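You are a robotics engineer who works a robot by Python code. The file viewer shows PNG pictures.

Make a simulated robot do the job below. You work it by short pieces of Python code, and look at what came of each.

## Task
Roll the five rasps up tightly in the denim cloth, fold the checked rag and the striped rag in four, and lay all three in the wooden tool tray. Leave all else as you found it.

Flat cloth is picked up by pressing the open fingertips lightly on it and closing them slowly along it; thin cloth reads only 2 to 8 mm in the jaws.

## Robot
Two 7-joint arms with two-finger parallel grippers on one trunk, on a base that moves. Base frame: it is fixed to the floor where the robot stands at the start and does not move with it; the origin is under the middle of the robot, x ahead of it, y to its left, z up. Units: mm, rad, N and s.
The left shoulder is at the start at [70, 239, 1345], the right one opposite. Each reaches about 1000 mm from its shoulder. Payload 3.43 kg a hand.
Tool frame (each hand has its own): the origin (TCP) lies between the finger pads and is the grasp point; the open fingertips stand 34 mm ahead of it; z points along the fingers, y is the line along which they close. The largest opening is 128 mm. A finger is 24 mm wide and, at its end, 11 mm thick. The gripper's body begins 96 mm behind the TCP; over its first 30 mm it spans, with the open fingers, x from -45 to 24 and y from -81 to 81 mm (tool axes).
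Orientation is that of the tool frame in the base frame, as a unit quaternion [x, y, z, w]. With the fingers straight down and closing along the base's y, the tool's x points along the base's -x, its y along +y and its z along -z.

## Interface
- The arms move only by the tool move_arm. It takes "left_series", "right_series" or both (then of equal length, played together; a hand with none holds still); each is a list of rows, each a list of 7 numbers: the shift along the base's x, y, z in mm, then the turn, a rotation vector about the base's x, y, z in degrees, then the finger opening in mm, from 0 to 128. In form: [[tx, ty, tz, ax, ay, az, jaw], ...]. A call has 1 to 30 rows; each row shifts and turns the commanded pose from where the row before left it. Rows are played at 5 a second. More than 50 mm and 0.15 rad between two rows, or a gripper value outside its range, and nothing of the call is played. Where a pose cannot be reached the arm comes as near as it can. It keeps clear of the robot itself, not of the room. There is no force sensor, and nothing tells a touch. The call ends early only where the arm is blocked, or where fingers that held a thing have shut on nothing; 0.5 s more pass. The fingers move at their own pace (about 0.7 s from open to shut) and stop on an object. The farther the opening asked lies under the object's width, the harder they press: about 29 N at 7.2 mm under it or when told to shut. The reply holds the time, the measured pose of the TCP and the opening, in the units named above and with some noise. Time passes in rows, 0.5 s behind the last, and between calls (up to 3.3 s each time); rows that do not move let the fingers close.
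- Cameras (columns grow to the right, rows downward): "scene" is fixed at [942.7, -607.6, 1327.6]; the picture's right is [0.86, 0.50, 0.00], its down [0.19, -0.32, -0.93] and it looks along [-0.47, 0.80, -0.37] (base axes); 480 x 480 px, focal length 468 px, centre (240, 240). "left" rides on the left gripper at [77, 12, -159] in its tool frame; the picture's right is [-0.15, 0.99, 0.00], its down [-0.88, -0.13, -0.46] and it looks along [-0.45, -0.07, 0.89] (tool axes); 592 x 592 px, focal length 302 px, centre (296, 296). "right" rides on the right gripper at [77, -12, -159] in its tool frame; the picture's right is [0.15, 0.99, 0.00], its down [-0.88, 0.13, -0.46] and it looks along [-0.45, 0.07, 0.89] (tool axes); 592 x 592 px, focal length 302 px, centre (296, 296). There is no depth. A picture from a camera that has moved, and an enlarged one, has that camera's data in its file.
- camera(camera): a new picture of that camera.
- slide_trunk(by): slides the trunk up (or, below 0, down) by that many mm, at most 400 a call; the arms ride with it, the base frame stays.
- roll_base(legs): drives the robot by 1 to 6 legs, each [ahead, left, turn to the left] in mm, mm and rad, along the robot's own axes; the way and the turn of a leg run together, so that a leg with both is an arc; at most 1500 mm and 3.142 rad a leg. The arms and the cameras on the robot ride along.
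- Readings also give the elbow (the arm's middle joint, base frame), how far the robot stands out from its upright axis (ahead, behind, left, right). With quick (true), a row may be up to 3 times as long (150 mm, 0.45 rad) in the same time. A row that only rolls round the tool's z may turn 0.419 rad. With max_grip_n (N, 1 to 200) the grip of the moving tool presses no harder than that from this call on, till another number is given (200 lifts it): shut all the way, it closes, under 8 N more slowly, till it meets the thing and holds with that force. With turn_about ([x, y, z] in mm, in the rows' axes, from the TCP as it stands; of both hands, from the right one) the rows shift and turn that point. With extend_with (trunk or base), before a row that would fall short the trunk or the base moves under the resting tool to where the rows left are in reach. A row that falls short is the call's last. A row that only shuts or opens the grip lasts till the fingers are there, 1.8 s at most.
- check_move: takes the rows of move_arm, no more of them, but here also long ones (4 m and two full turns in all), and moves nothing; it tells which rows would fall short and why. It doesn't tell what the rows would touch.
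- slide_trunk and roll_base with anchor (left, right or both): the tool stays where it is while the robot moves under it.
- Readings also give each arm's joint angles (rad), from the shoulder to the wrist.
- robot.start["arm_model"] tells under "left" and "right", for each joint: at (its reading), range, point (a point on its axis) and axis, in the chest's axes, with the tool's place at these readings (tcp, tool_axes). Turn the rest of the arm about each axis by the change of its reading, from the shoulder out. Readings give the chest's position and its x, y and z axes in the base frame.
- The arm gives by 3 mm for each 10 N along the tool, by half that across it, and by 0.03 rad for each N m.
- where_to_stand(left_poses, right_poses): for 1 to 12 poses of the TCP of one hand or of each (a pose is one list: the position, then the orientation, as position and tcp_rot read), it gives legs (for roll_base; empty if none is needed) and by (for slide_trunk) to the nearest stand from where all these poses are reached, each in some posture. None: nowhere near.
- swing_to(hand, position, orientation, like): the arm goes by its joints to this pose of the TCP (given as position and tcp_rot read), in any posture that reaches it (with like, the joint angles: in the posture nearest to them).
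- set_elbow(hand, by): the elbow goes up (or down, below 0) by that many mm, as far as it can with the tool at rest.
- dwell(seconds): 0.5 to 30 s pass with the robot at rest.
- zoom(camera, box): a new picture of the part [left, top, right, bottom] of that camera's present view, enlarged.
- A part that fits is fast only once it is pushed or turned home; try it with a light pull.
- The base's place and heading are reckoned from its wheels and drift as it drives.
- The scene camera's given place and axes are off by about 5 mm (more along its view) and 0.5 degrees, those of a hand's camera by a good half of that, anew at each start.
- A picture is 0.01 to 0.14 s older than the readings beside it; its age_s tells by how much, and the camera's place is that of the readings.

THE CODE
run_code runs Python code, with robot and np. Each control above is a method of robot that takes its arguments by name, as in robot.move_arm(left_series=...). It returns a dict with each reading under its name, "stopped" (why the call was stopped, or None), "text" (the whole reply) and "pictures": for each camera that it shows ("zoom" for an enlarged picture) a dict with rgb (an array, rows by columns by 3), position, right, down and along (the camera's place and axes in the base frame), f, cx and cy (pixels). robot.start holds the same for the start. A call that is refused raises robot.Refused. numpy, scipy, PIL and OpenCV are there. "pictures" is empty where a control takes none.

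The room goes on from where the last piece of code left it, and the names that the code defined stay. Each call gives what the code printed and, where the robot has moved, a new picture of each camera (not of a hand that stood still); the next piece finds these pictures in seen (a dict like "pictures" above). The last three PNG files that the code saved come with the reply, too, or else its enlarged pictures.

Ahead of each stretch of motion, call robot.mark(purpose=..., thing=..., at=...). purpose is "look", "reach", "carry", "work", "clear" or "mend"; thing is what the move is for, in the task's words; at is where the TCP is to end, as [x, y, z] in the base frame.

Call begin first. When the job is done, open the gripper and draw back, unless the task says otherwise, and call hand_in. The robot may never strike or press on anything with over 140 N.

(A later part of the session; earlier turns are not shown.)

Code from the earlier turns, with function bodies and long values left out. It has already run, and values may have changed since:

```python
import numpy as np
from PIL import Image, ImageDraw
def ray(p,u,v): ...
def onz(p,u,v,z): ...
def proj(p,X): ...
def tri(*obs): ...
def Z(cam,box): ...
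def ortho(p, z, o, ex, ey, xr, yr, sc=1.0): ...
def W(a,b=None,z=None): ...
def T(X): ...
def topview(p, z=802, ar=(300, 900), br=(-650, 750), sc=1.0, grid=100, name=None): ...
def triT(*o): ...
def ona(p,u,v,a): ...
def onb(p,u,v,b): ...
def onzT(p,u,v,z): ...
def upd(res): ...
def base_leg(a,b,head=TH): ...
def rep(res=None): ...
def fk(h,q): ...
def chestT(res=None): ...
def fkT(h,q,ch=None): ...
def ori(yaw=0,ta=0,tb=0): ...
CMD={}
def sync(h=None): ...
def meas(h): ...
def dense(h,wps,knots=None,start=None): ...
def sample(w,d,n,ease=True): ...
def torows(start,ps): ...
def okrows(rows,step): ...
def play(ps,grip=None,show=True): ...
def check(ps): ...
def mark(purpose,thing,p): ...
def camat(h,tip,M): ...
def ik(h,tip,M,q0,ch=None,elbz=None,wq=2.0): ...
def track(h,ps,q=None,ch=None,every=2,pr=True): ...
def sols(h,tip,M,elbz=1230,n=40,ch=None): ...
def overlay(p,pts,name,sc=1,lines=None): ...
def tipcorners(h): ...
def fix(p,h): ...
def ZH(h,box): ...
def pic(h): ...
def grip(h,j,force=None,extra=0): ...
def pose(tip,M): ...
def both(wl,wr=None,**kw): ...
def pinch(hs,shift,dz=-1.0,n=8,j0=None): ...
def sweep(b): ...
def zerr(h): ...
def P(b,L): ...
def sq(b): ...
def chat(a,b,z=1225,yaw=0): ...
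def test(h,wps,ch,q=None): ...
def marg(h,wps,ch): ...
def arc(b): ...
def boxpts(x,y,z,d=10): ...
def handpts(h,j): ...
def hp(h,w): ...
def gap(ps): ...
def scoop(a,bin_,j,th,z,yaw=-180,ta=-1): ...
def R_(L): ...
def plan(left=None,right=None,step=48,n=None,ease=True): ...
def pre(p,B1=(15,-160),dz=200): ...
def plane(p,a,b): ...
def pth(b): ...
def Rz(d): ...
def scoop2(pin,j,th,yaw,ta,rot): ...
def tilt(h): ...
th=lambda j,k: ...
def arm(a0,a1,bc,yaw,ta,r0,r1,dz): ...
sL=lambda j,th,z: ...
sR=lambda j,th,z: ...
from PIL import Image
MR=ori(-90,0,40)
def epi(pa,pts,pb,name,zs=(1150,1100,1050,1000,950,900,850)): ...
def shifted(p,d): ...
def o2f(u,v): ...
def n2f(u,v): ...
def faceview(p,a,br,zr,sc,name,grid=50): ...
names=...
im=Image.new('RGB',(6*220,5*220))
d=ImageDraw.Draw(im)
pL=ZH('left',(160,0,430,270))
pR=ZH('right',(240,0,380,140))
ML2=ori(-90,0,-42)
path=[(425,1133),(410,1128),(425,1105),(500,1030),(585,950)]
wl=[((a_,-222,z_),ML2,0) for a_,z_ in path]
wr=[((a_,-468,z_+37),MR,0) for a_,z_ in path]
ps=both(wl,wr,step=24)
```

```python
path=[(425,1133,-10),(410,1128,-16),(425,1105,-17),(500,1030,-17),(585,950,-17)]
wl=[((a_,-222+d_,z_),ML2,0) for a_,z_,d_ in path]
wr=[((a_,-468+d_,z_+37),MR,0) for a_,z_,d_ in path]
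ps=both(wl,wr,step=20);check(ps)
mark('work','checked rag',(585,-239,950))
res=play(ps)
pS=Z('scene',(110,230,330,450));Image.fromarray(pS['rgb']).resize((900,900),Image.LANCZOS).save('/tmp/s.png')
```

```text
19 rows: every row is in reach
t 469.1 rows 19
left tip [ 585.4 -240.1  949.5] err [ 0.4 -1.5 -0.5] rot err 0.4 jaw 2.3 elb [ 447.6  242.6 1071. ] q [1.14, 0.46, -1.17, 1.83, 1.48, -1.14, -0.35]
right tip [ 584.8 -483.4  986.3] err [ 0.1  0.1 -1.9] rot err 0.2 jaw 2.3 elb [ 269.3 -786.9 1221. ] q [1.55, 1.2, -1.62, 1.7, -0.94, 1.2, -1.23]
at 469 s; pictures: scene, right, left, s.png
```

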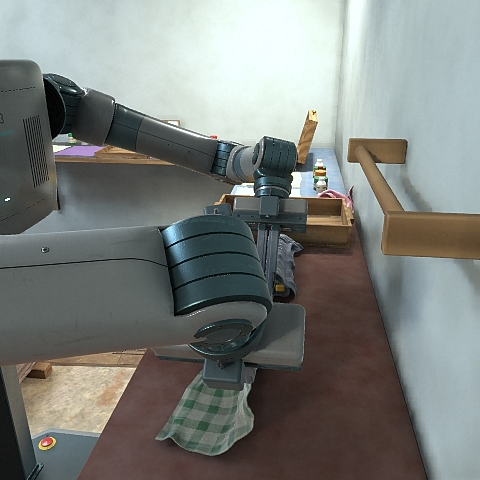

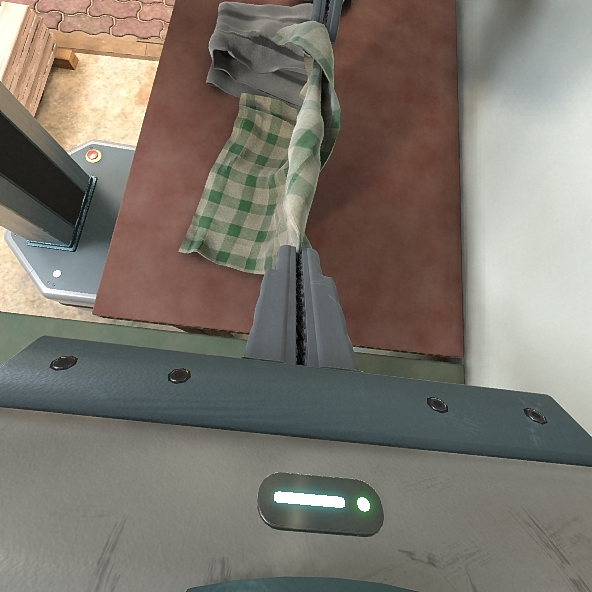

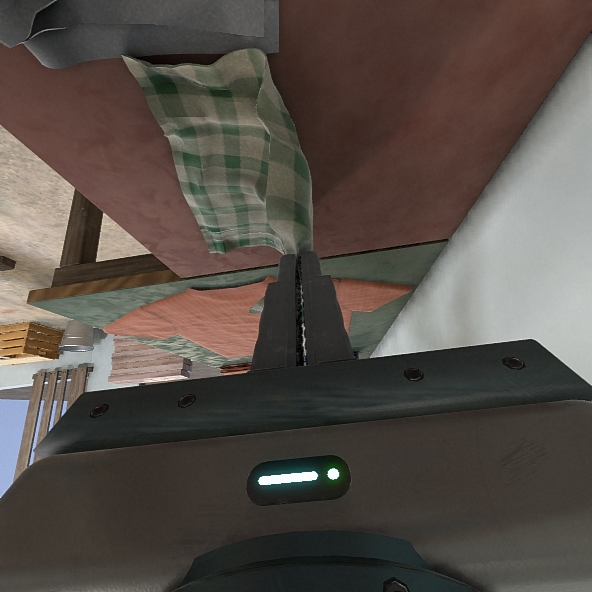

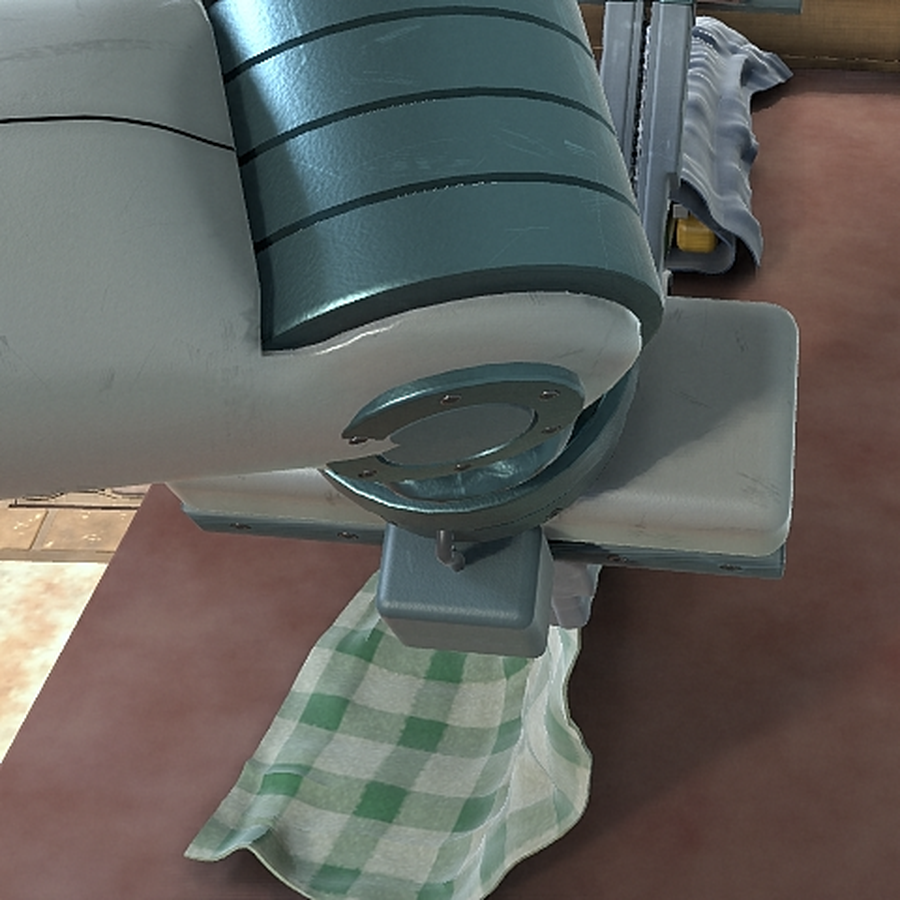

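```python
pR=ZH('right',(150,40,400,290));pL=ZH('left',(100,30,340,270));pS=Z('scene',(140,350,270,480))
topview(pR,802,(400,700),(-520,-120),2,50,'/tmp/r.png')
topview(pL,802,(400,700),(-520,-120),2,50,'/tmp/l.png')
topview(pS,802,(400,700),(-520,-120),2,50,'/tmp/s.png')
```

```text
at 470 s; pictures: r.png, l.png, s.png
```

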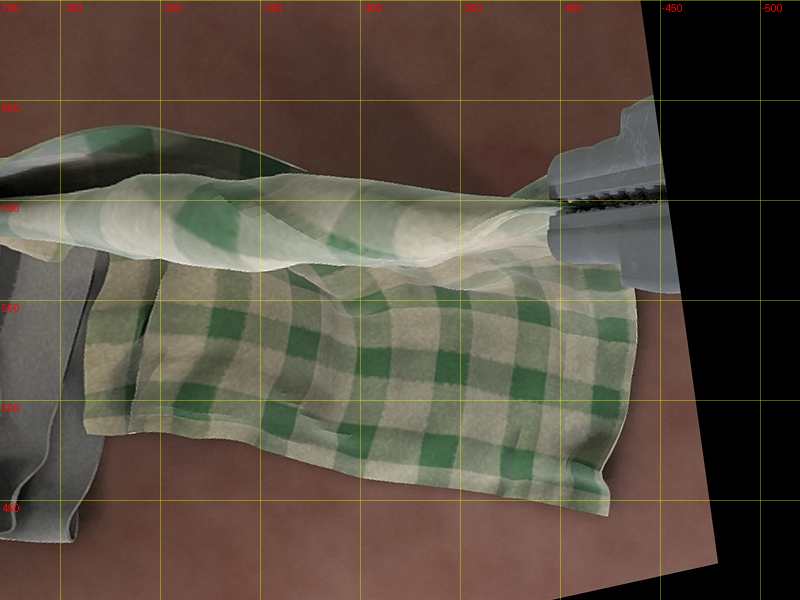

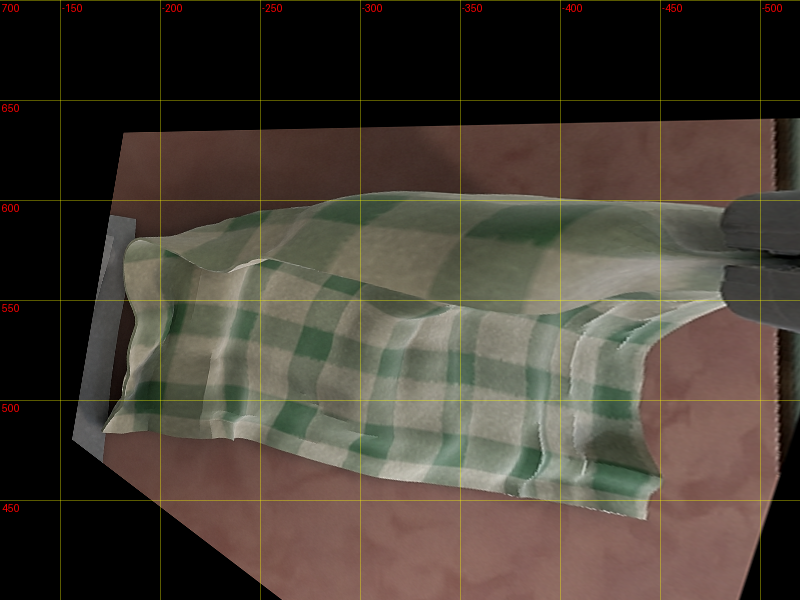

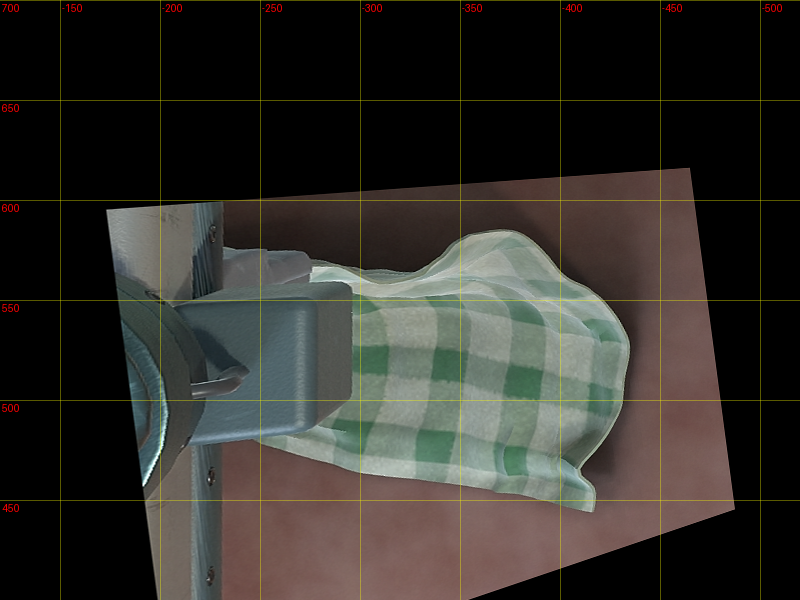

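```python
pL=ZH('left',(110,35,340,265));Image.fromarray(pL['rgb']).resize((1000,1000),Image.LANCZOS).save('/tmp/l.png')
pR=ZH('right',(215,10,365,160));Image.fromarray(pR['rgb']).resize((800,800),Image.LANCZOS).save('/tmp/r.png')
pS=Z('scene',(190,370,280,460));Image.fromarray(pS['rgb']).save('/tmp/s.png')
```

```text
at 470 s; pictures: l.png, r.png, s.png
```

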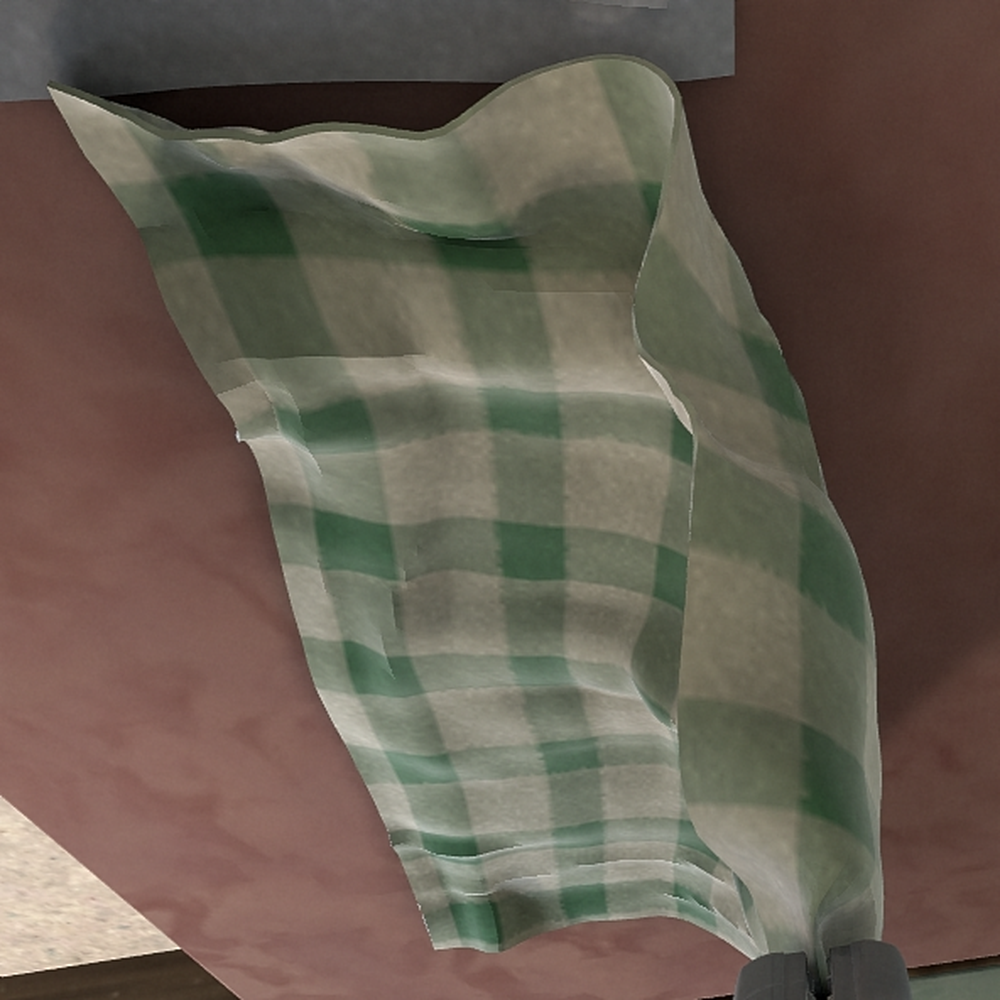

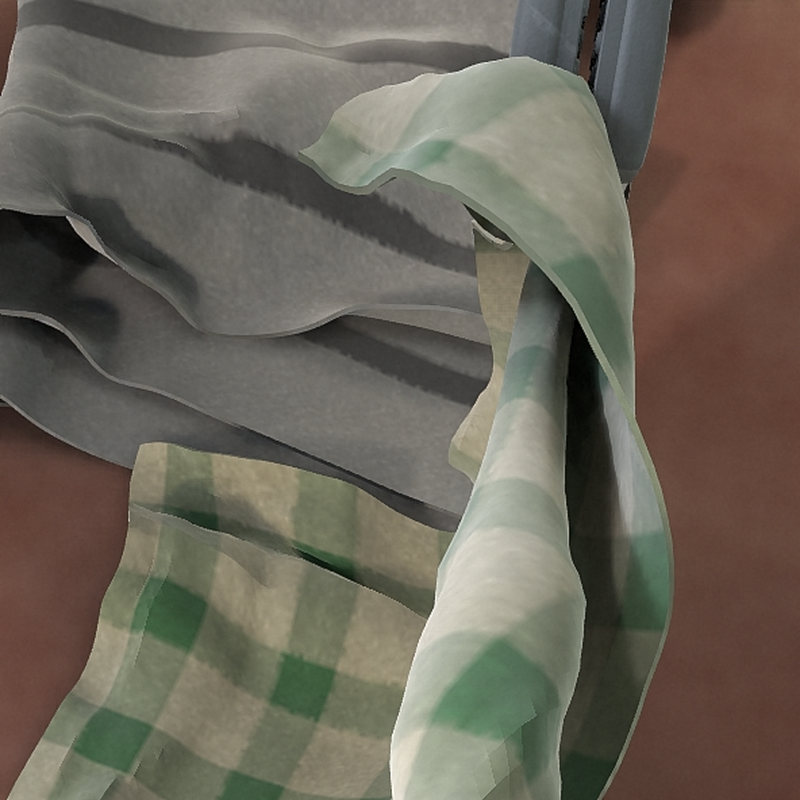

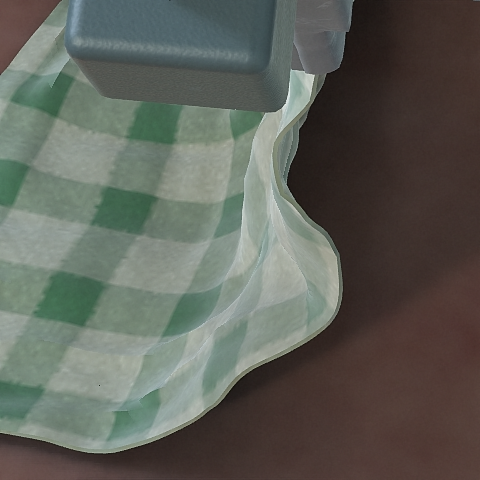

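```python
e1=np.array([0.988,-0.155,0]);e2=np.array([0.155,0.988,0])
CL=np.array([648,-232,801.]);CR=np.array([615,-455,801.])
def PP(C,s,h): return C-e1*s+[0,0,h]
RR=Rz(-9)
wl=[(PP(CL,10,112),RR@ori(-84,0,-40),0),(PP(CL,-14,90),RR@ori(-90,0,-36),0),(PP(CL,22,78),RR@ori(-120,6,-24),0),(PP(CL,54,56),RR@ori(-150,8,-12),0),(PP(CL,76,32),RR@ori(-172,5,-5),0)]
wr=[(PP(CR,-8,170),RR@ori(-84,0,38),0),(PP(CR,-22,156),RR@ori(-84,0,36),0),(PP(CR,42,136),RR@ori(-76,8,33),0),(PP(CR,102,94),RR@ori(-64,16,29),0),(PP(CR,144,42),RR@ori(-52,22,24),0)]
ps=both(wl,wr,step=22);check(ps)
print([int(np.linalg.norm(a_[0]-b_[0])) for a_,b_ in zip(ps['left'],ps['right'])],gap(ps))
print([round(float(hp('left',w)[:,0].max())) for w in ps['left']],[round(float(hp('right',w)[:,0].max())) for w in ps['right']])
```

```text
30 rows: every row is in reach
[244, 239, 233, 232, 234, 234, 234, 233, 233, 233, 233, 232, 232, 232, 232, 232, 232, 232, 232, 232, 232, 232, 232, 232, 232, 232, 233, 233, 234, 234] [226, 221, 215, 214, 215, 214, 213, 212, 211, 210, 209, 209, 208, 207, 207, 206, 205, 205, 204, 204, 202, 199, 196, 194, 193, 190, 185, 180, 176, 175]
[661, 678, 701, 723, 740, 747, 745, 741, 739, 736, 732, 727, 723, 719, 717, 716, 714, 712, 709, 706, 701, 696, 691, 689, 686, 682, 678, 673, 670, 668] [655, 662, 670, 676, 687, 690, 686, 679, 670, 659, 648, 636, 624, 614, 605, 596, 588, 579, 570, 561, 552, 543, 534, 526, 517, 508, 501, 494, 490, 487]
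at 470 s; pictures: scene
```

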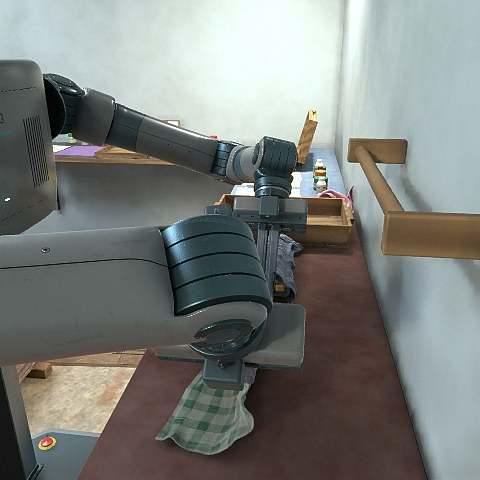

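```python
wl=[(PP(CL,10,112),RR@ori(-84,9,-38),0),(PP(CL,-14,90),RR@ori(-90,16,-32),0),(PP(CL,22,78),RR@ori(-120,16,-22),0),(PP(CL,54,56),RR@ori(-150,12,-12),0),(PP(CL,76,32),RR@ori(-172,6,-5),0)]
ps=both(wl,wr,step=22)
def railgap(h,P):
    out=[]
    for w in P:
        pts=np.vstack([hp(h,w)])
        d1=np.hypot(pts[:,0]-746,pts[:,2]-1160).min()-11
        ax=np.array([w[0]-w[1][:,2]*s_ for s_ in range(160,380,20)])
        d2=np.hypot(ax[:,0]-746,ax[:,2]-1160).min()-11-60
        d3=np.linalg.norm(np.maximum(0,np.maximum(np.array([720,-35,1138])-ax,ax-np.array([830,-10,1187]))),axis=1).min()-60
        d4=np.linalg.norm(np.maximum(0,np.maximum(np.array([720,-482,1138])-ax,ax-np.array([830,-452,1187]))),axis=1).min()-60
        out.append(int(min(d1,d2,d3,d4)))
    return out
print(railgap('left',ps['left']),railgap('right',ps['right']))
check(ps)
if min(railgap('left',ps['left'])+railgap('right',ps['right']))>20:
    mark('work','checked rag',wl[-1][0])
    res=play(ps)
```

```text
[68, 57, 45, 40, 45, 54, 61, 65, 70, 77, 85, 94, 102, 101, 97, 93, 91, 89, 88, 88, 89, 91, 92, 94, 97, 102, 107, 111, 113] [81, 74, 68, 65, 59, 57, 60, 67, 76, 88, 101, 113, 125, 136, 146, 155, 165, 176, 187, 197, 209, 220, 231, 243, 255, 267, 279, 288, 293]
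29 rows: every row is in reach
t 476.2 rows 29
left tip [ 572.7 -219.7  831.8] err [-0.2  0.1 -1.2] rot err 0.5 jaw 2.3 elb [ 499.9  141.8 1147. ] q [1.39, 0.22, -1.68, 1.73, 1.28, -1.35, -1.62]
right tip [ 472.6 -431.9  842.4] err [ 0.2 -0.7 -1.8] rot err 0.3 jaw 2.3 elb [ 215.  -805.5 1179. ] q [1.27, 1.32, -1.83, 2.45, -2.45, 0.85, -0.58]
at 476 s; pictures: scene, right, left
```

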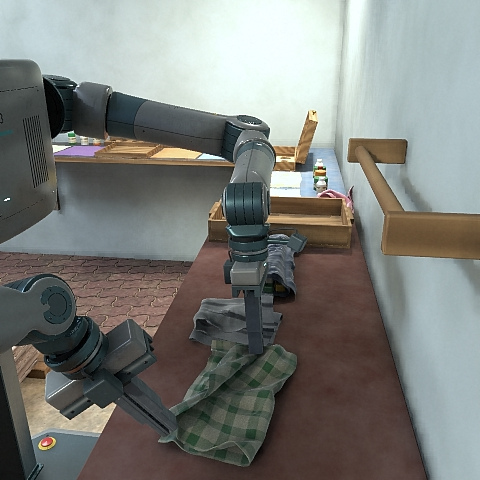

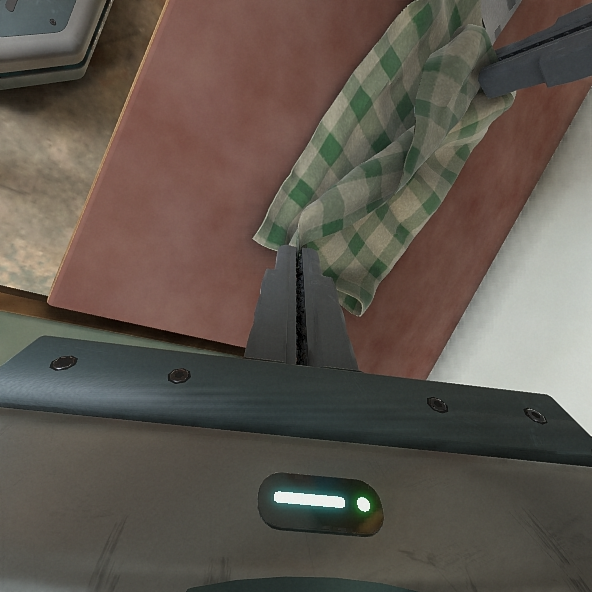

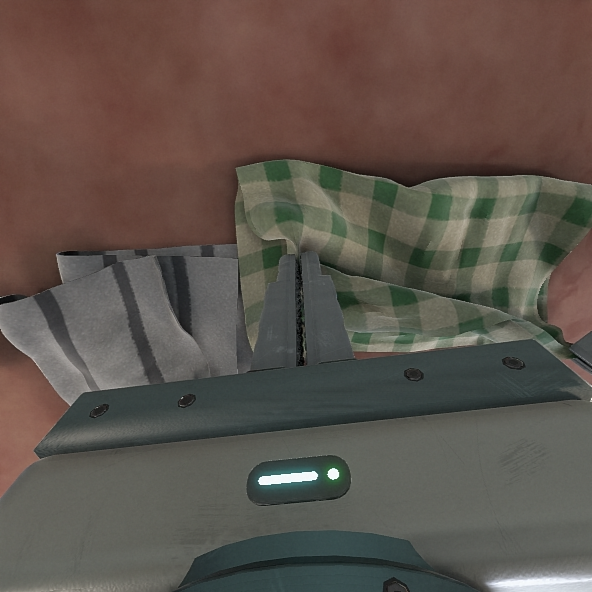

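```python
pS=Z('scene',(150,325,305,480));Image.fromarray(pS['rgb']).resize((900,900),Image.LANCZOS).save('/tmp/s.png')
pR=ZH('right',(220,0,550,330));pL=ZH('left',(210,60,592,442))
topview(pR,803,(400,700),(-520,-120),2,50,'/tmp/r.png')
topview(pL,803,(400,700),(-520,-120),2,50,'/tmp/l.png')
```

```text
at 476 s; pictures: s.png, r.png, l.png
```

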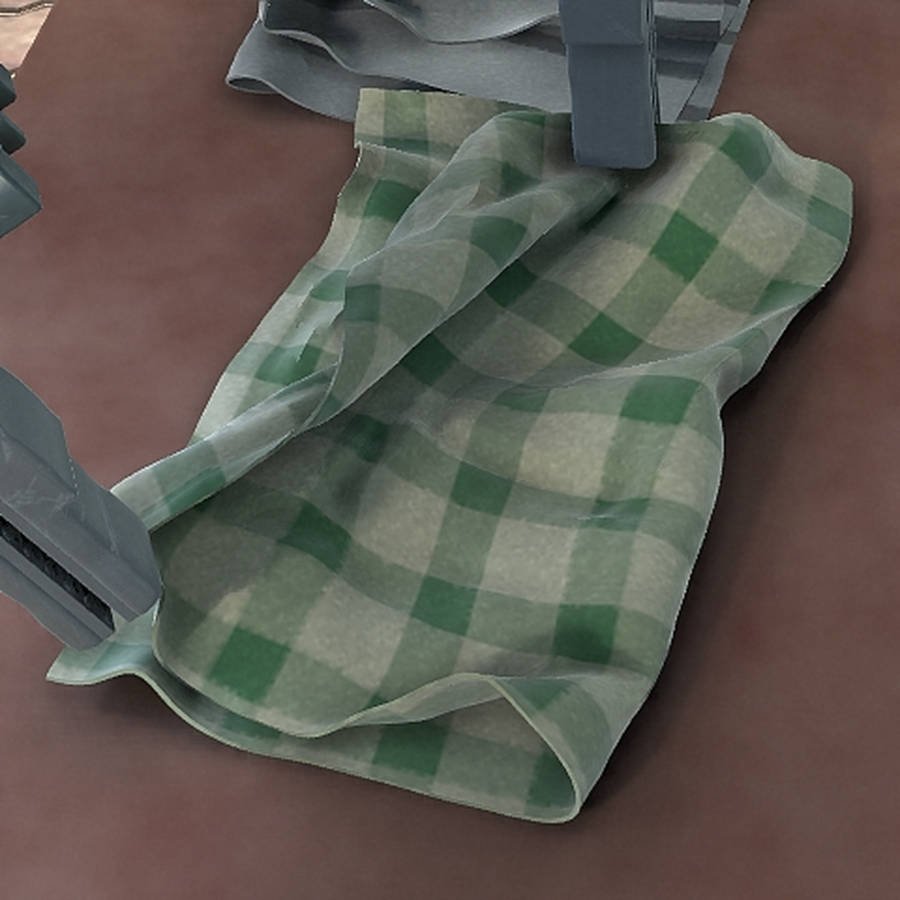

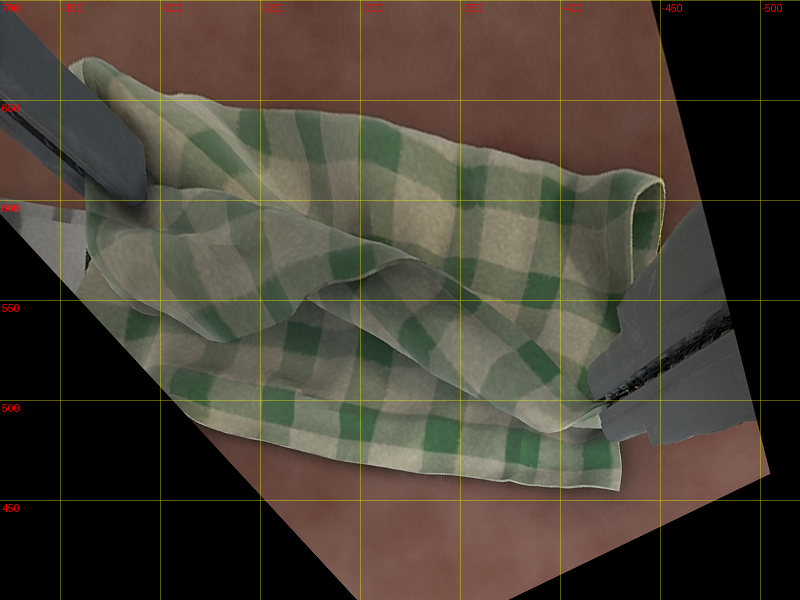

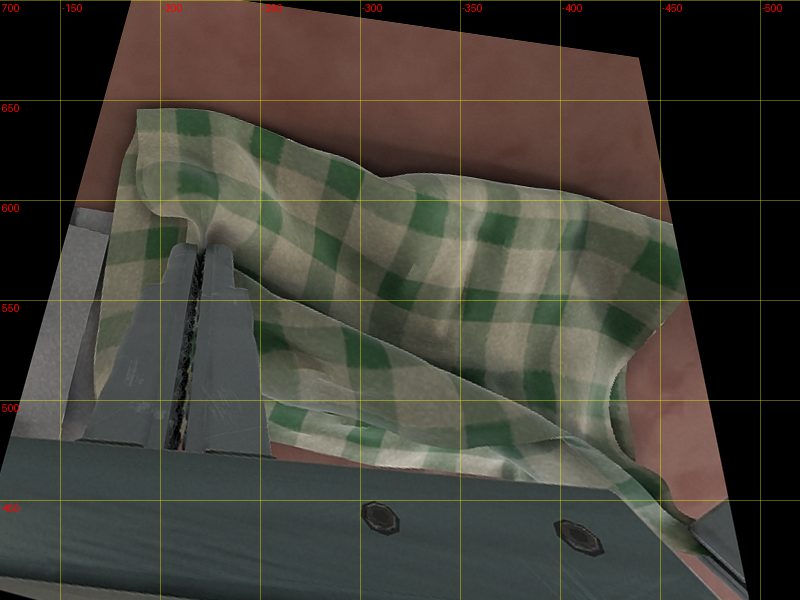

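```python
pR=ZH('right',(360,0,520,160));Image.fromarray(pR['rgb']).resize((900,900),Image.LANCZOS).save('/tmp/r.png')
pS=Z('scene',(190,330,270,410));Image.fromarray(pS['rgb']).resize((800,800),Image.LANCZOS).save('/tmp/s.png')
pL=ZH('left',(220,220,400,400));Image.fromarray(pL['rgb']).resize((800,800),Image.LANCZOS).save('/tmp/l.png')
print(T(pR['position']),T(pL['position']))
```

```text
[ 348.3 -430.9 1009.4] [ 635.4 -208.6 1032.9]
at 476 s; pictures: r.png, s.png, l.png
```

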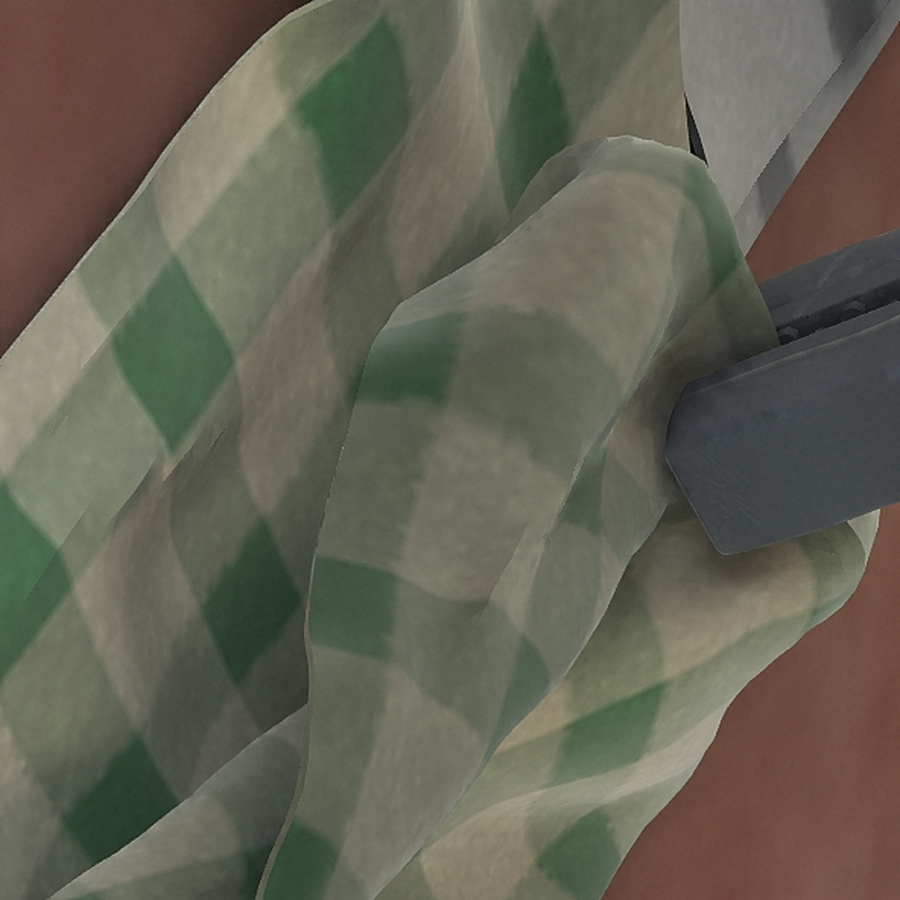

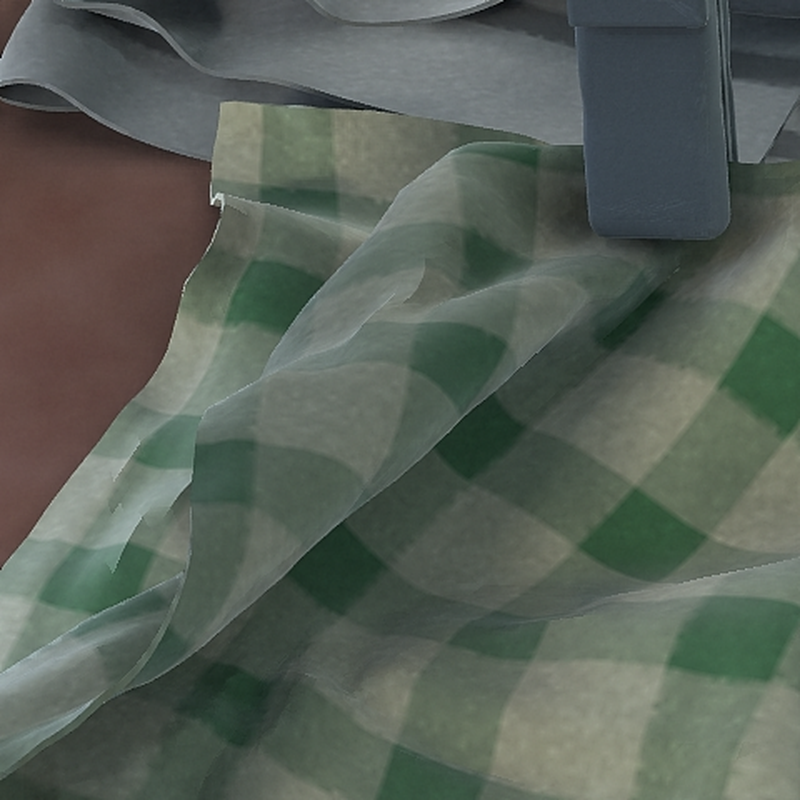

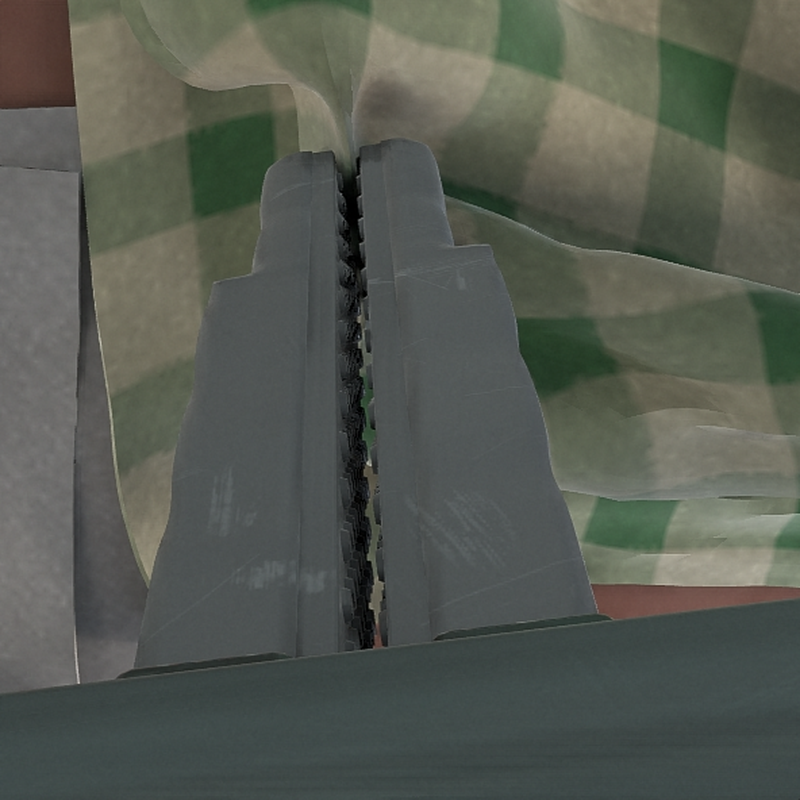

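```python
wl=[((577,-221,862),RR@ori(-174,-2,-5),0),((558,-216,884),RR@ori(-176,-10,-4),0),((520,-210,874),RR@ori(-178,-16,-3),0)]
ps=both(wl,None,step=20);print(railgap('left',ps['left']),gap(ps));check(ps)
mark('mend','checked rag',wl[-1][0])
res=play(ps)
pS=Z('scene',(150,300,310,460));Image.fromarray(pS['rgb']).resize((900,900),Image.LANCZOS).save('/tmp/s.png')
```

```text
[103, 87, 71, 62, 64, 65] [176, 179, 182, 181, 175, 170]
6 rows: every row is in reach
t 477.9 rows 6
left tip [ 520.2 -209.3  872.5] err [ 0.2  0.3 -1.5] rot err 0.3 jaw 2.3 elb [ 504.6  119.3 1160. ] q [1.42, 0.16, -1.61, 1.57, 1.7, -1.55, -1.88]
at 478 s; pictures: scene, left, s.png
```

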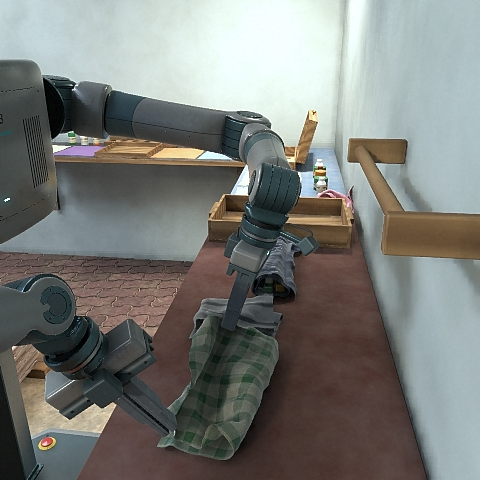

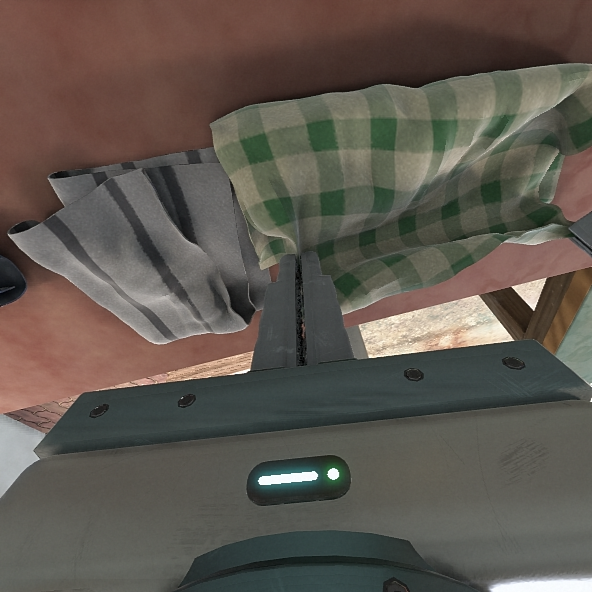

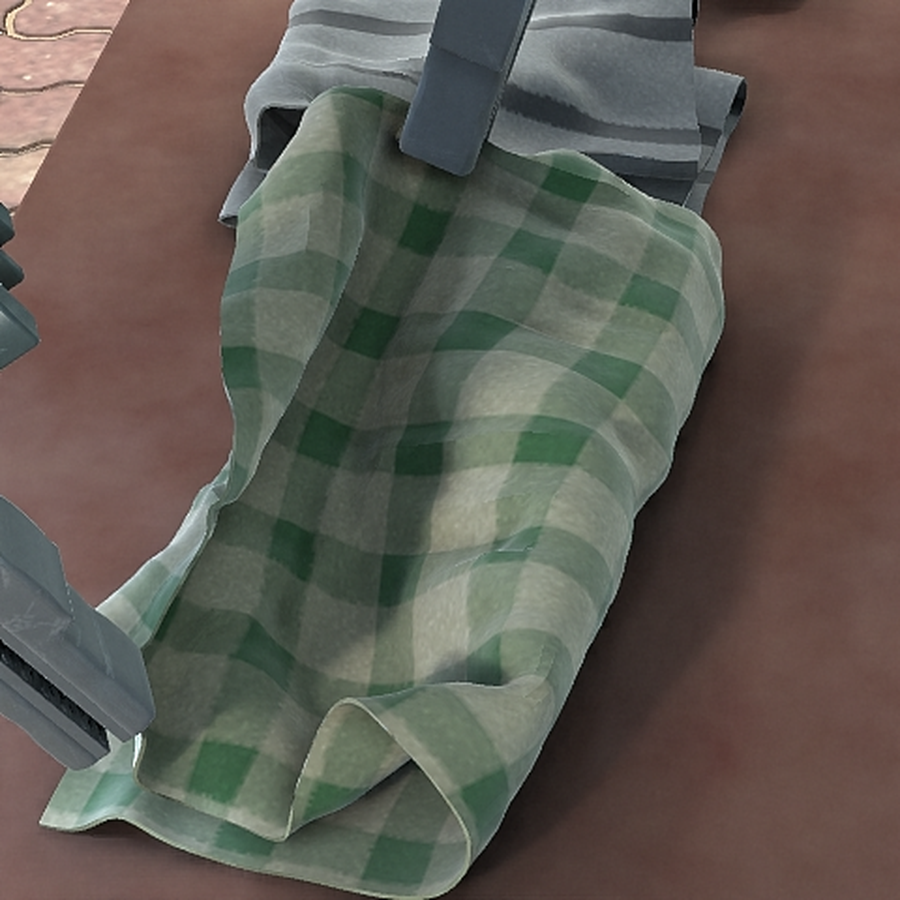

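```python
pR=pic('right');Image.fromarray(pR['rgb']).resize((900,900),Image.LANCZOS).save('/tmp/r.png')
pR2=ZH('right',(320,0,520,200));Image.fromarray(pR2['rgb']).resize((800,800),Image.LANCZOS).save('/tmp/l.png')
topview(pR,803,(400,700),(-520,-120),2,50,'/tmp/f.png')
```

```text
at 478 s; pictures: r.png, l.png, f.png
```

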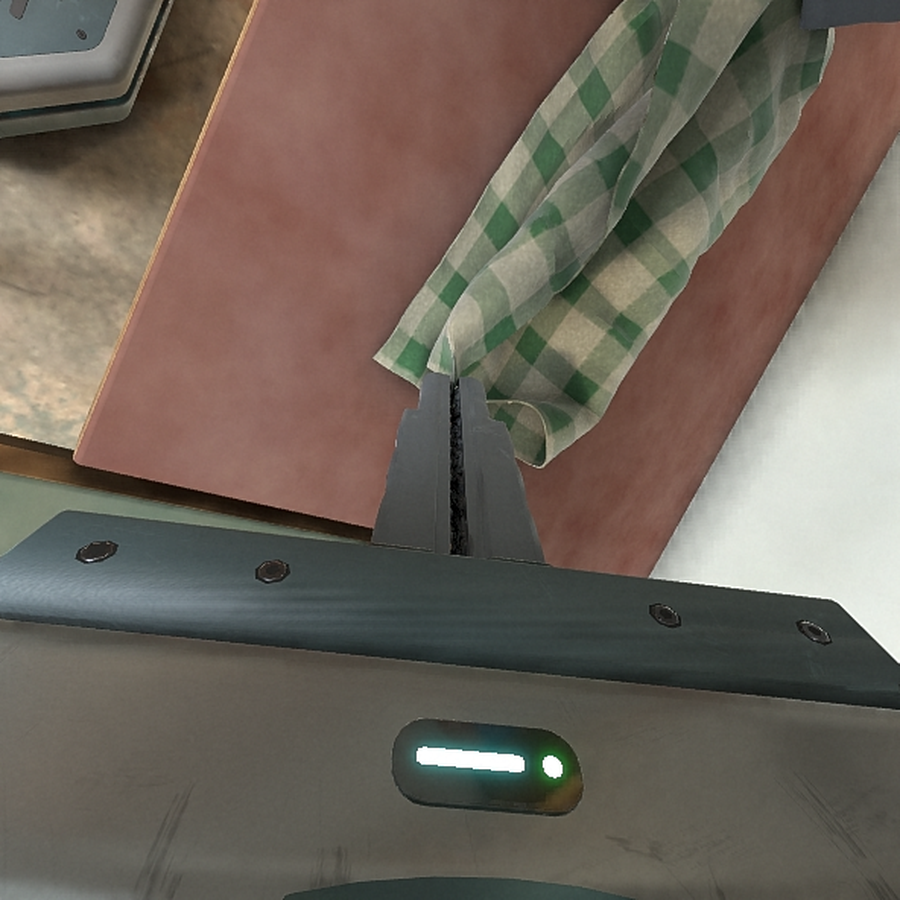

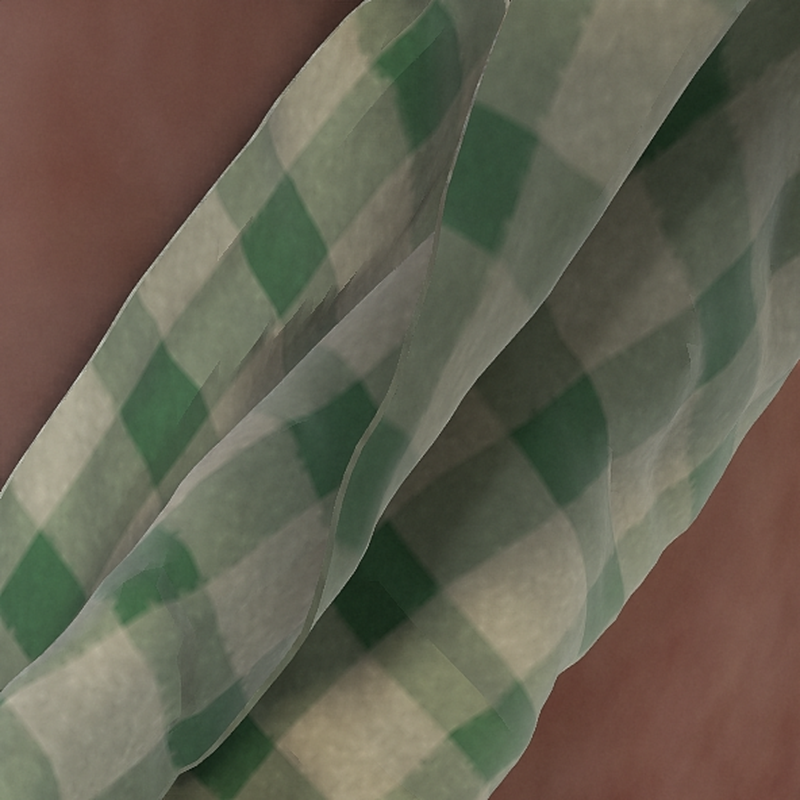

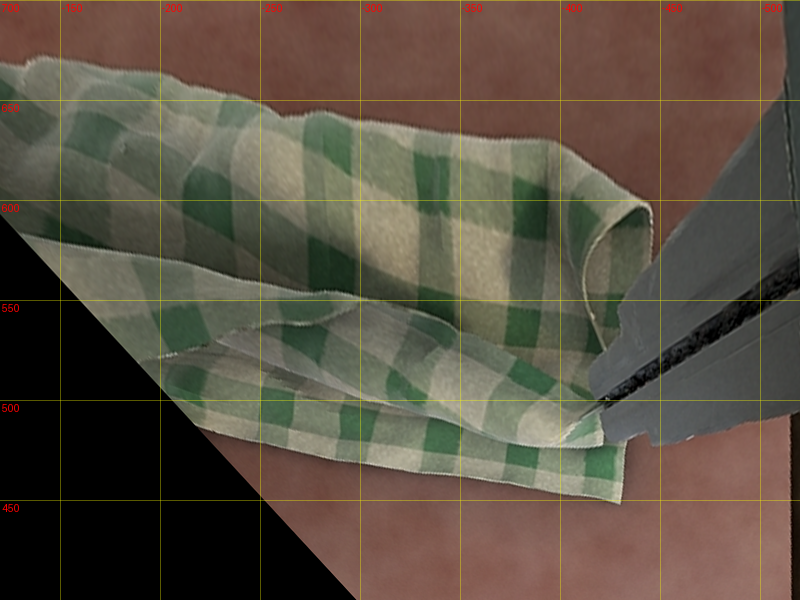

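```python
MRn=CMD['right'][1]
wl=[((546,-214,852),RR@ori(-179,-14,-3),0),((572,-219,822),RR@ori(-180,-8,-3),0),((574,-219,813),RR@ori(-180,-4,-3),0)]
wr=[((464,-430,836),MRn,0),((456,-429,822),MRn,0),((455,-429,816),MRn,0)]
ps=both(wl,wr,step=14);print(railgap('left',ps['left']),gap(ps),[int(np.linalg.norm(a_[0]-b_[0])) for a_,b_ in zip(ps['left'],ps['right'])]);check(ps)
mark('work','checked rag',wl[-1][0])
res=play(ps)
pS=Z('scene',(150,320,310,480));Image.fromarray(pS['rgb']).resize((900,900),Image.LANCZOS).save('/tmp/s.png')
```

```text
[63, 58, 52, 47, 46, 46, 50, 60, 69, 73] [171, 173, 175, 179, 182, 185, 187, 186, 186, 185] [228, 228, 229, 230, 233, 236, 238, 240, 240, 240]
10 rows: every row is in reach
t 481.0 rows 10
left tip [ 573.9 -219.1  811.9] err [-0.1 -0.5 -1.1] rot err 0.2 jaw 2.3 elb [ 500.8  115.4 1136. ] q [1.36, 0.16, -1.67, 1.53, 1.45, -1.41, -1.93]
right tip [ 454.9 -427.6  815.2] err [ 0.2 -0.1 -2. ] rot err 0.4 jaw 2.3 elb [ 215.7 -803.6 1168. ] q [1.21, 1.3, -1.88, 2.46, -2.6, 0.83, -0.5]
at 481 s; pictures: scene, right, left, s.png
```

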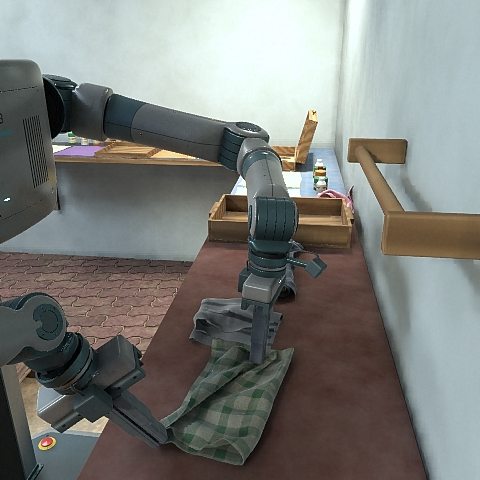

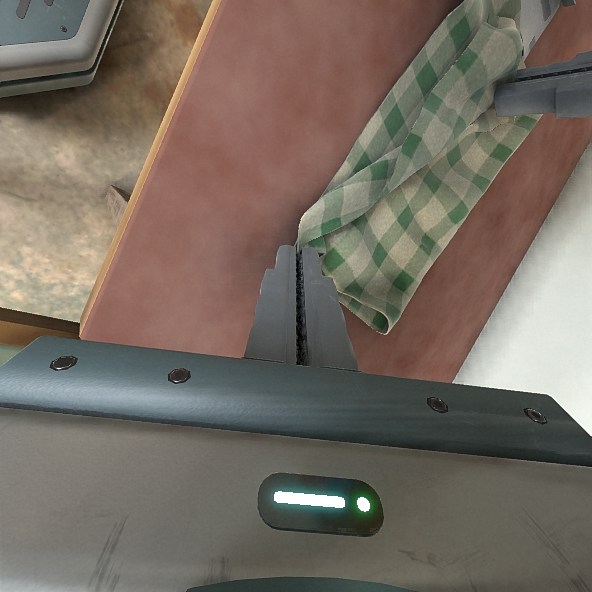

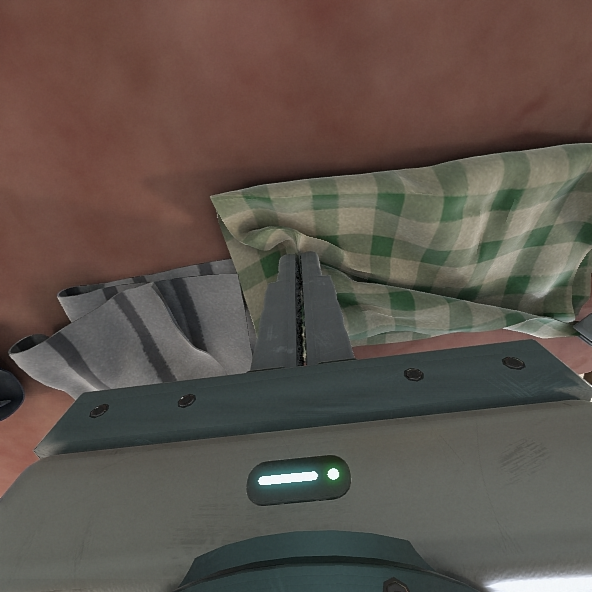

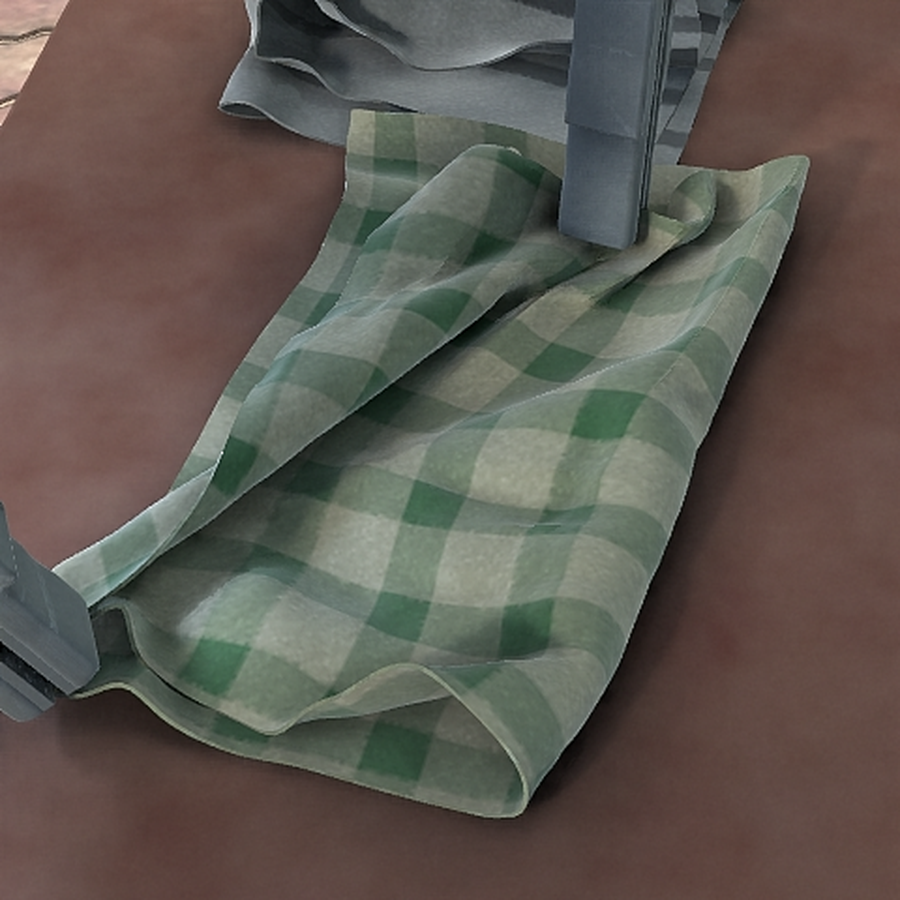

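```python
pR2=ZH('right',(400,0,560,160));Image.fromarray(pR2['rgb']).resize((800,800),Image.LANCZOS).save('/tmp/r.png')
pS=Z('scene',(190,330,270,410));Image.fromarray(pS['rgb']).resize((800,800),Image.LANCZOS).save('/tmp/s.png')
pR=ZH('right',(240,0,580,340))
topview(pR,806,(400,700),(-520,-120),2,50,'/tmp/f.png')
```

```text
at 481 s; pictures: r.png, s.png, f.png
```

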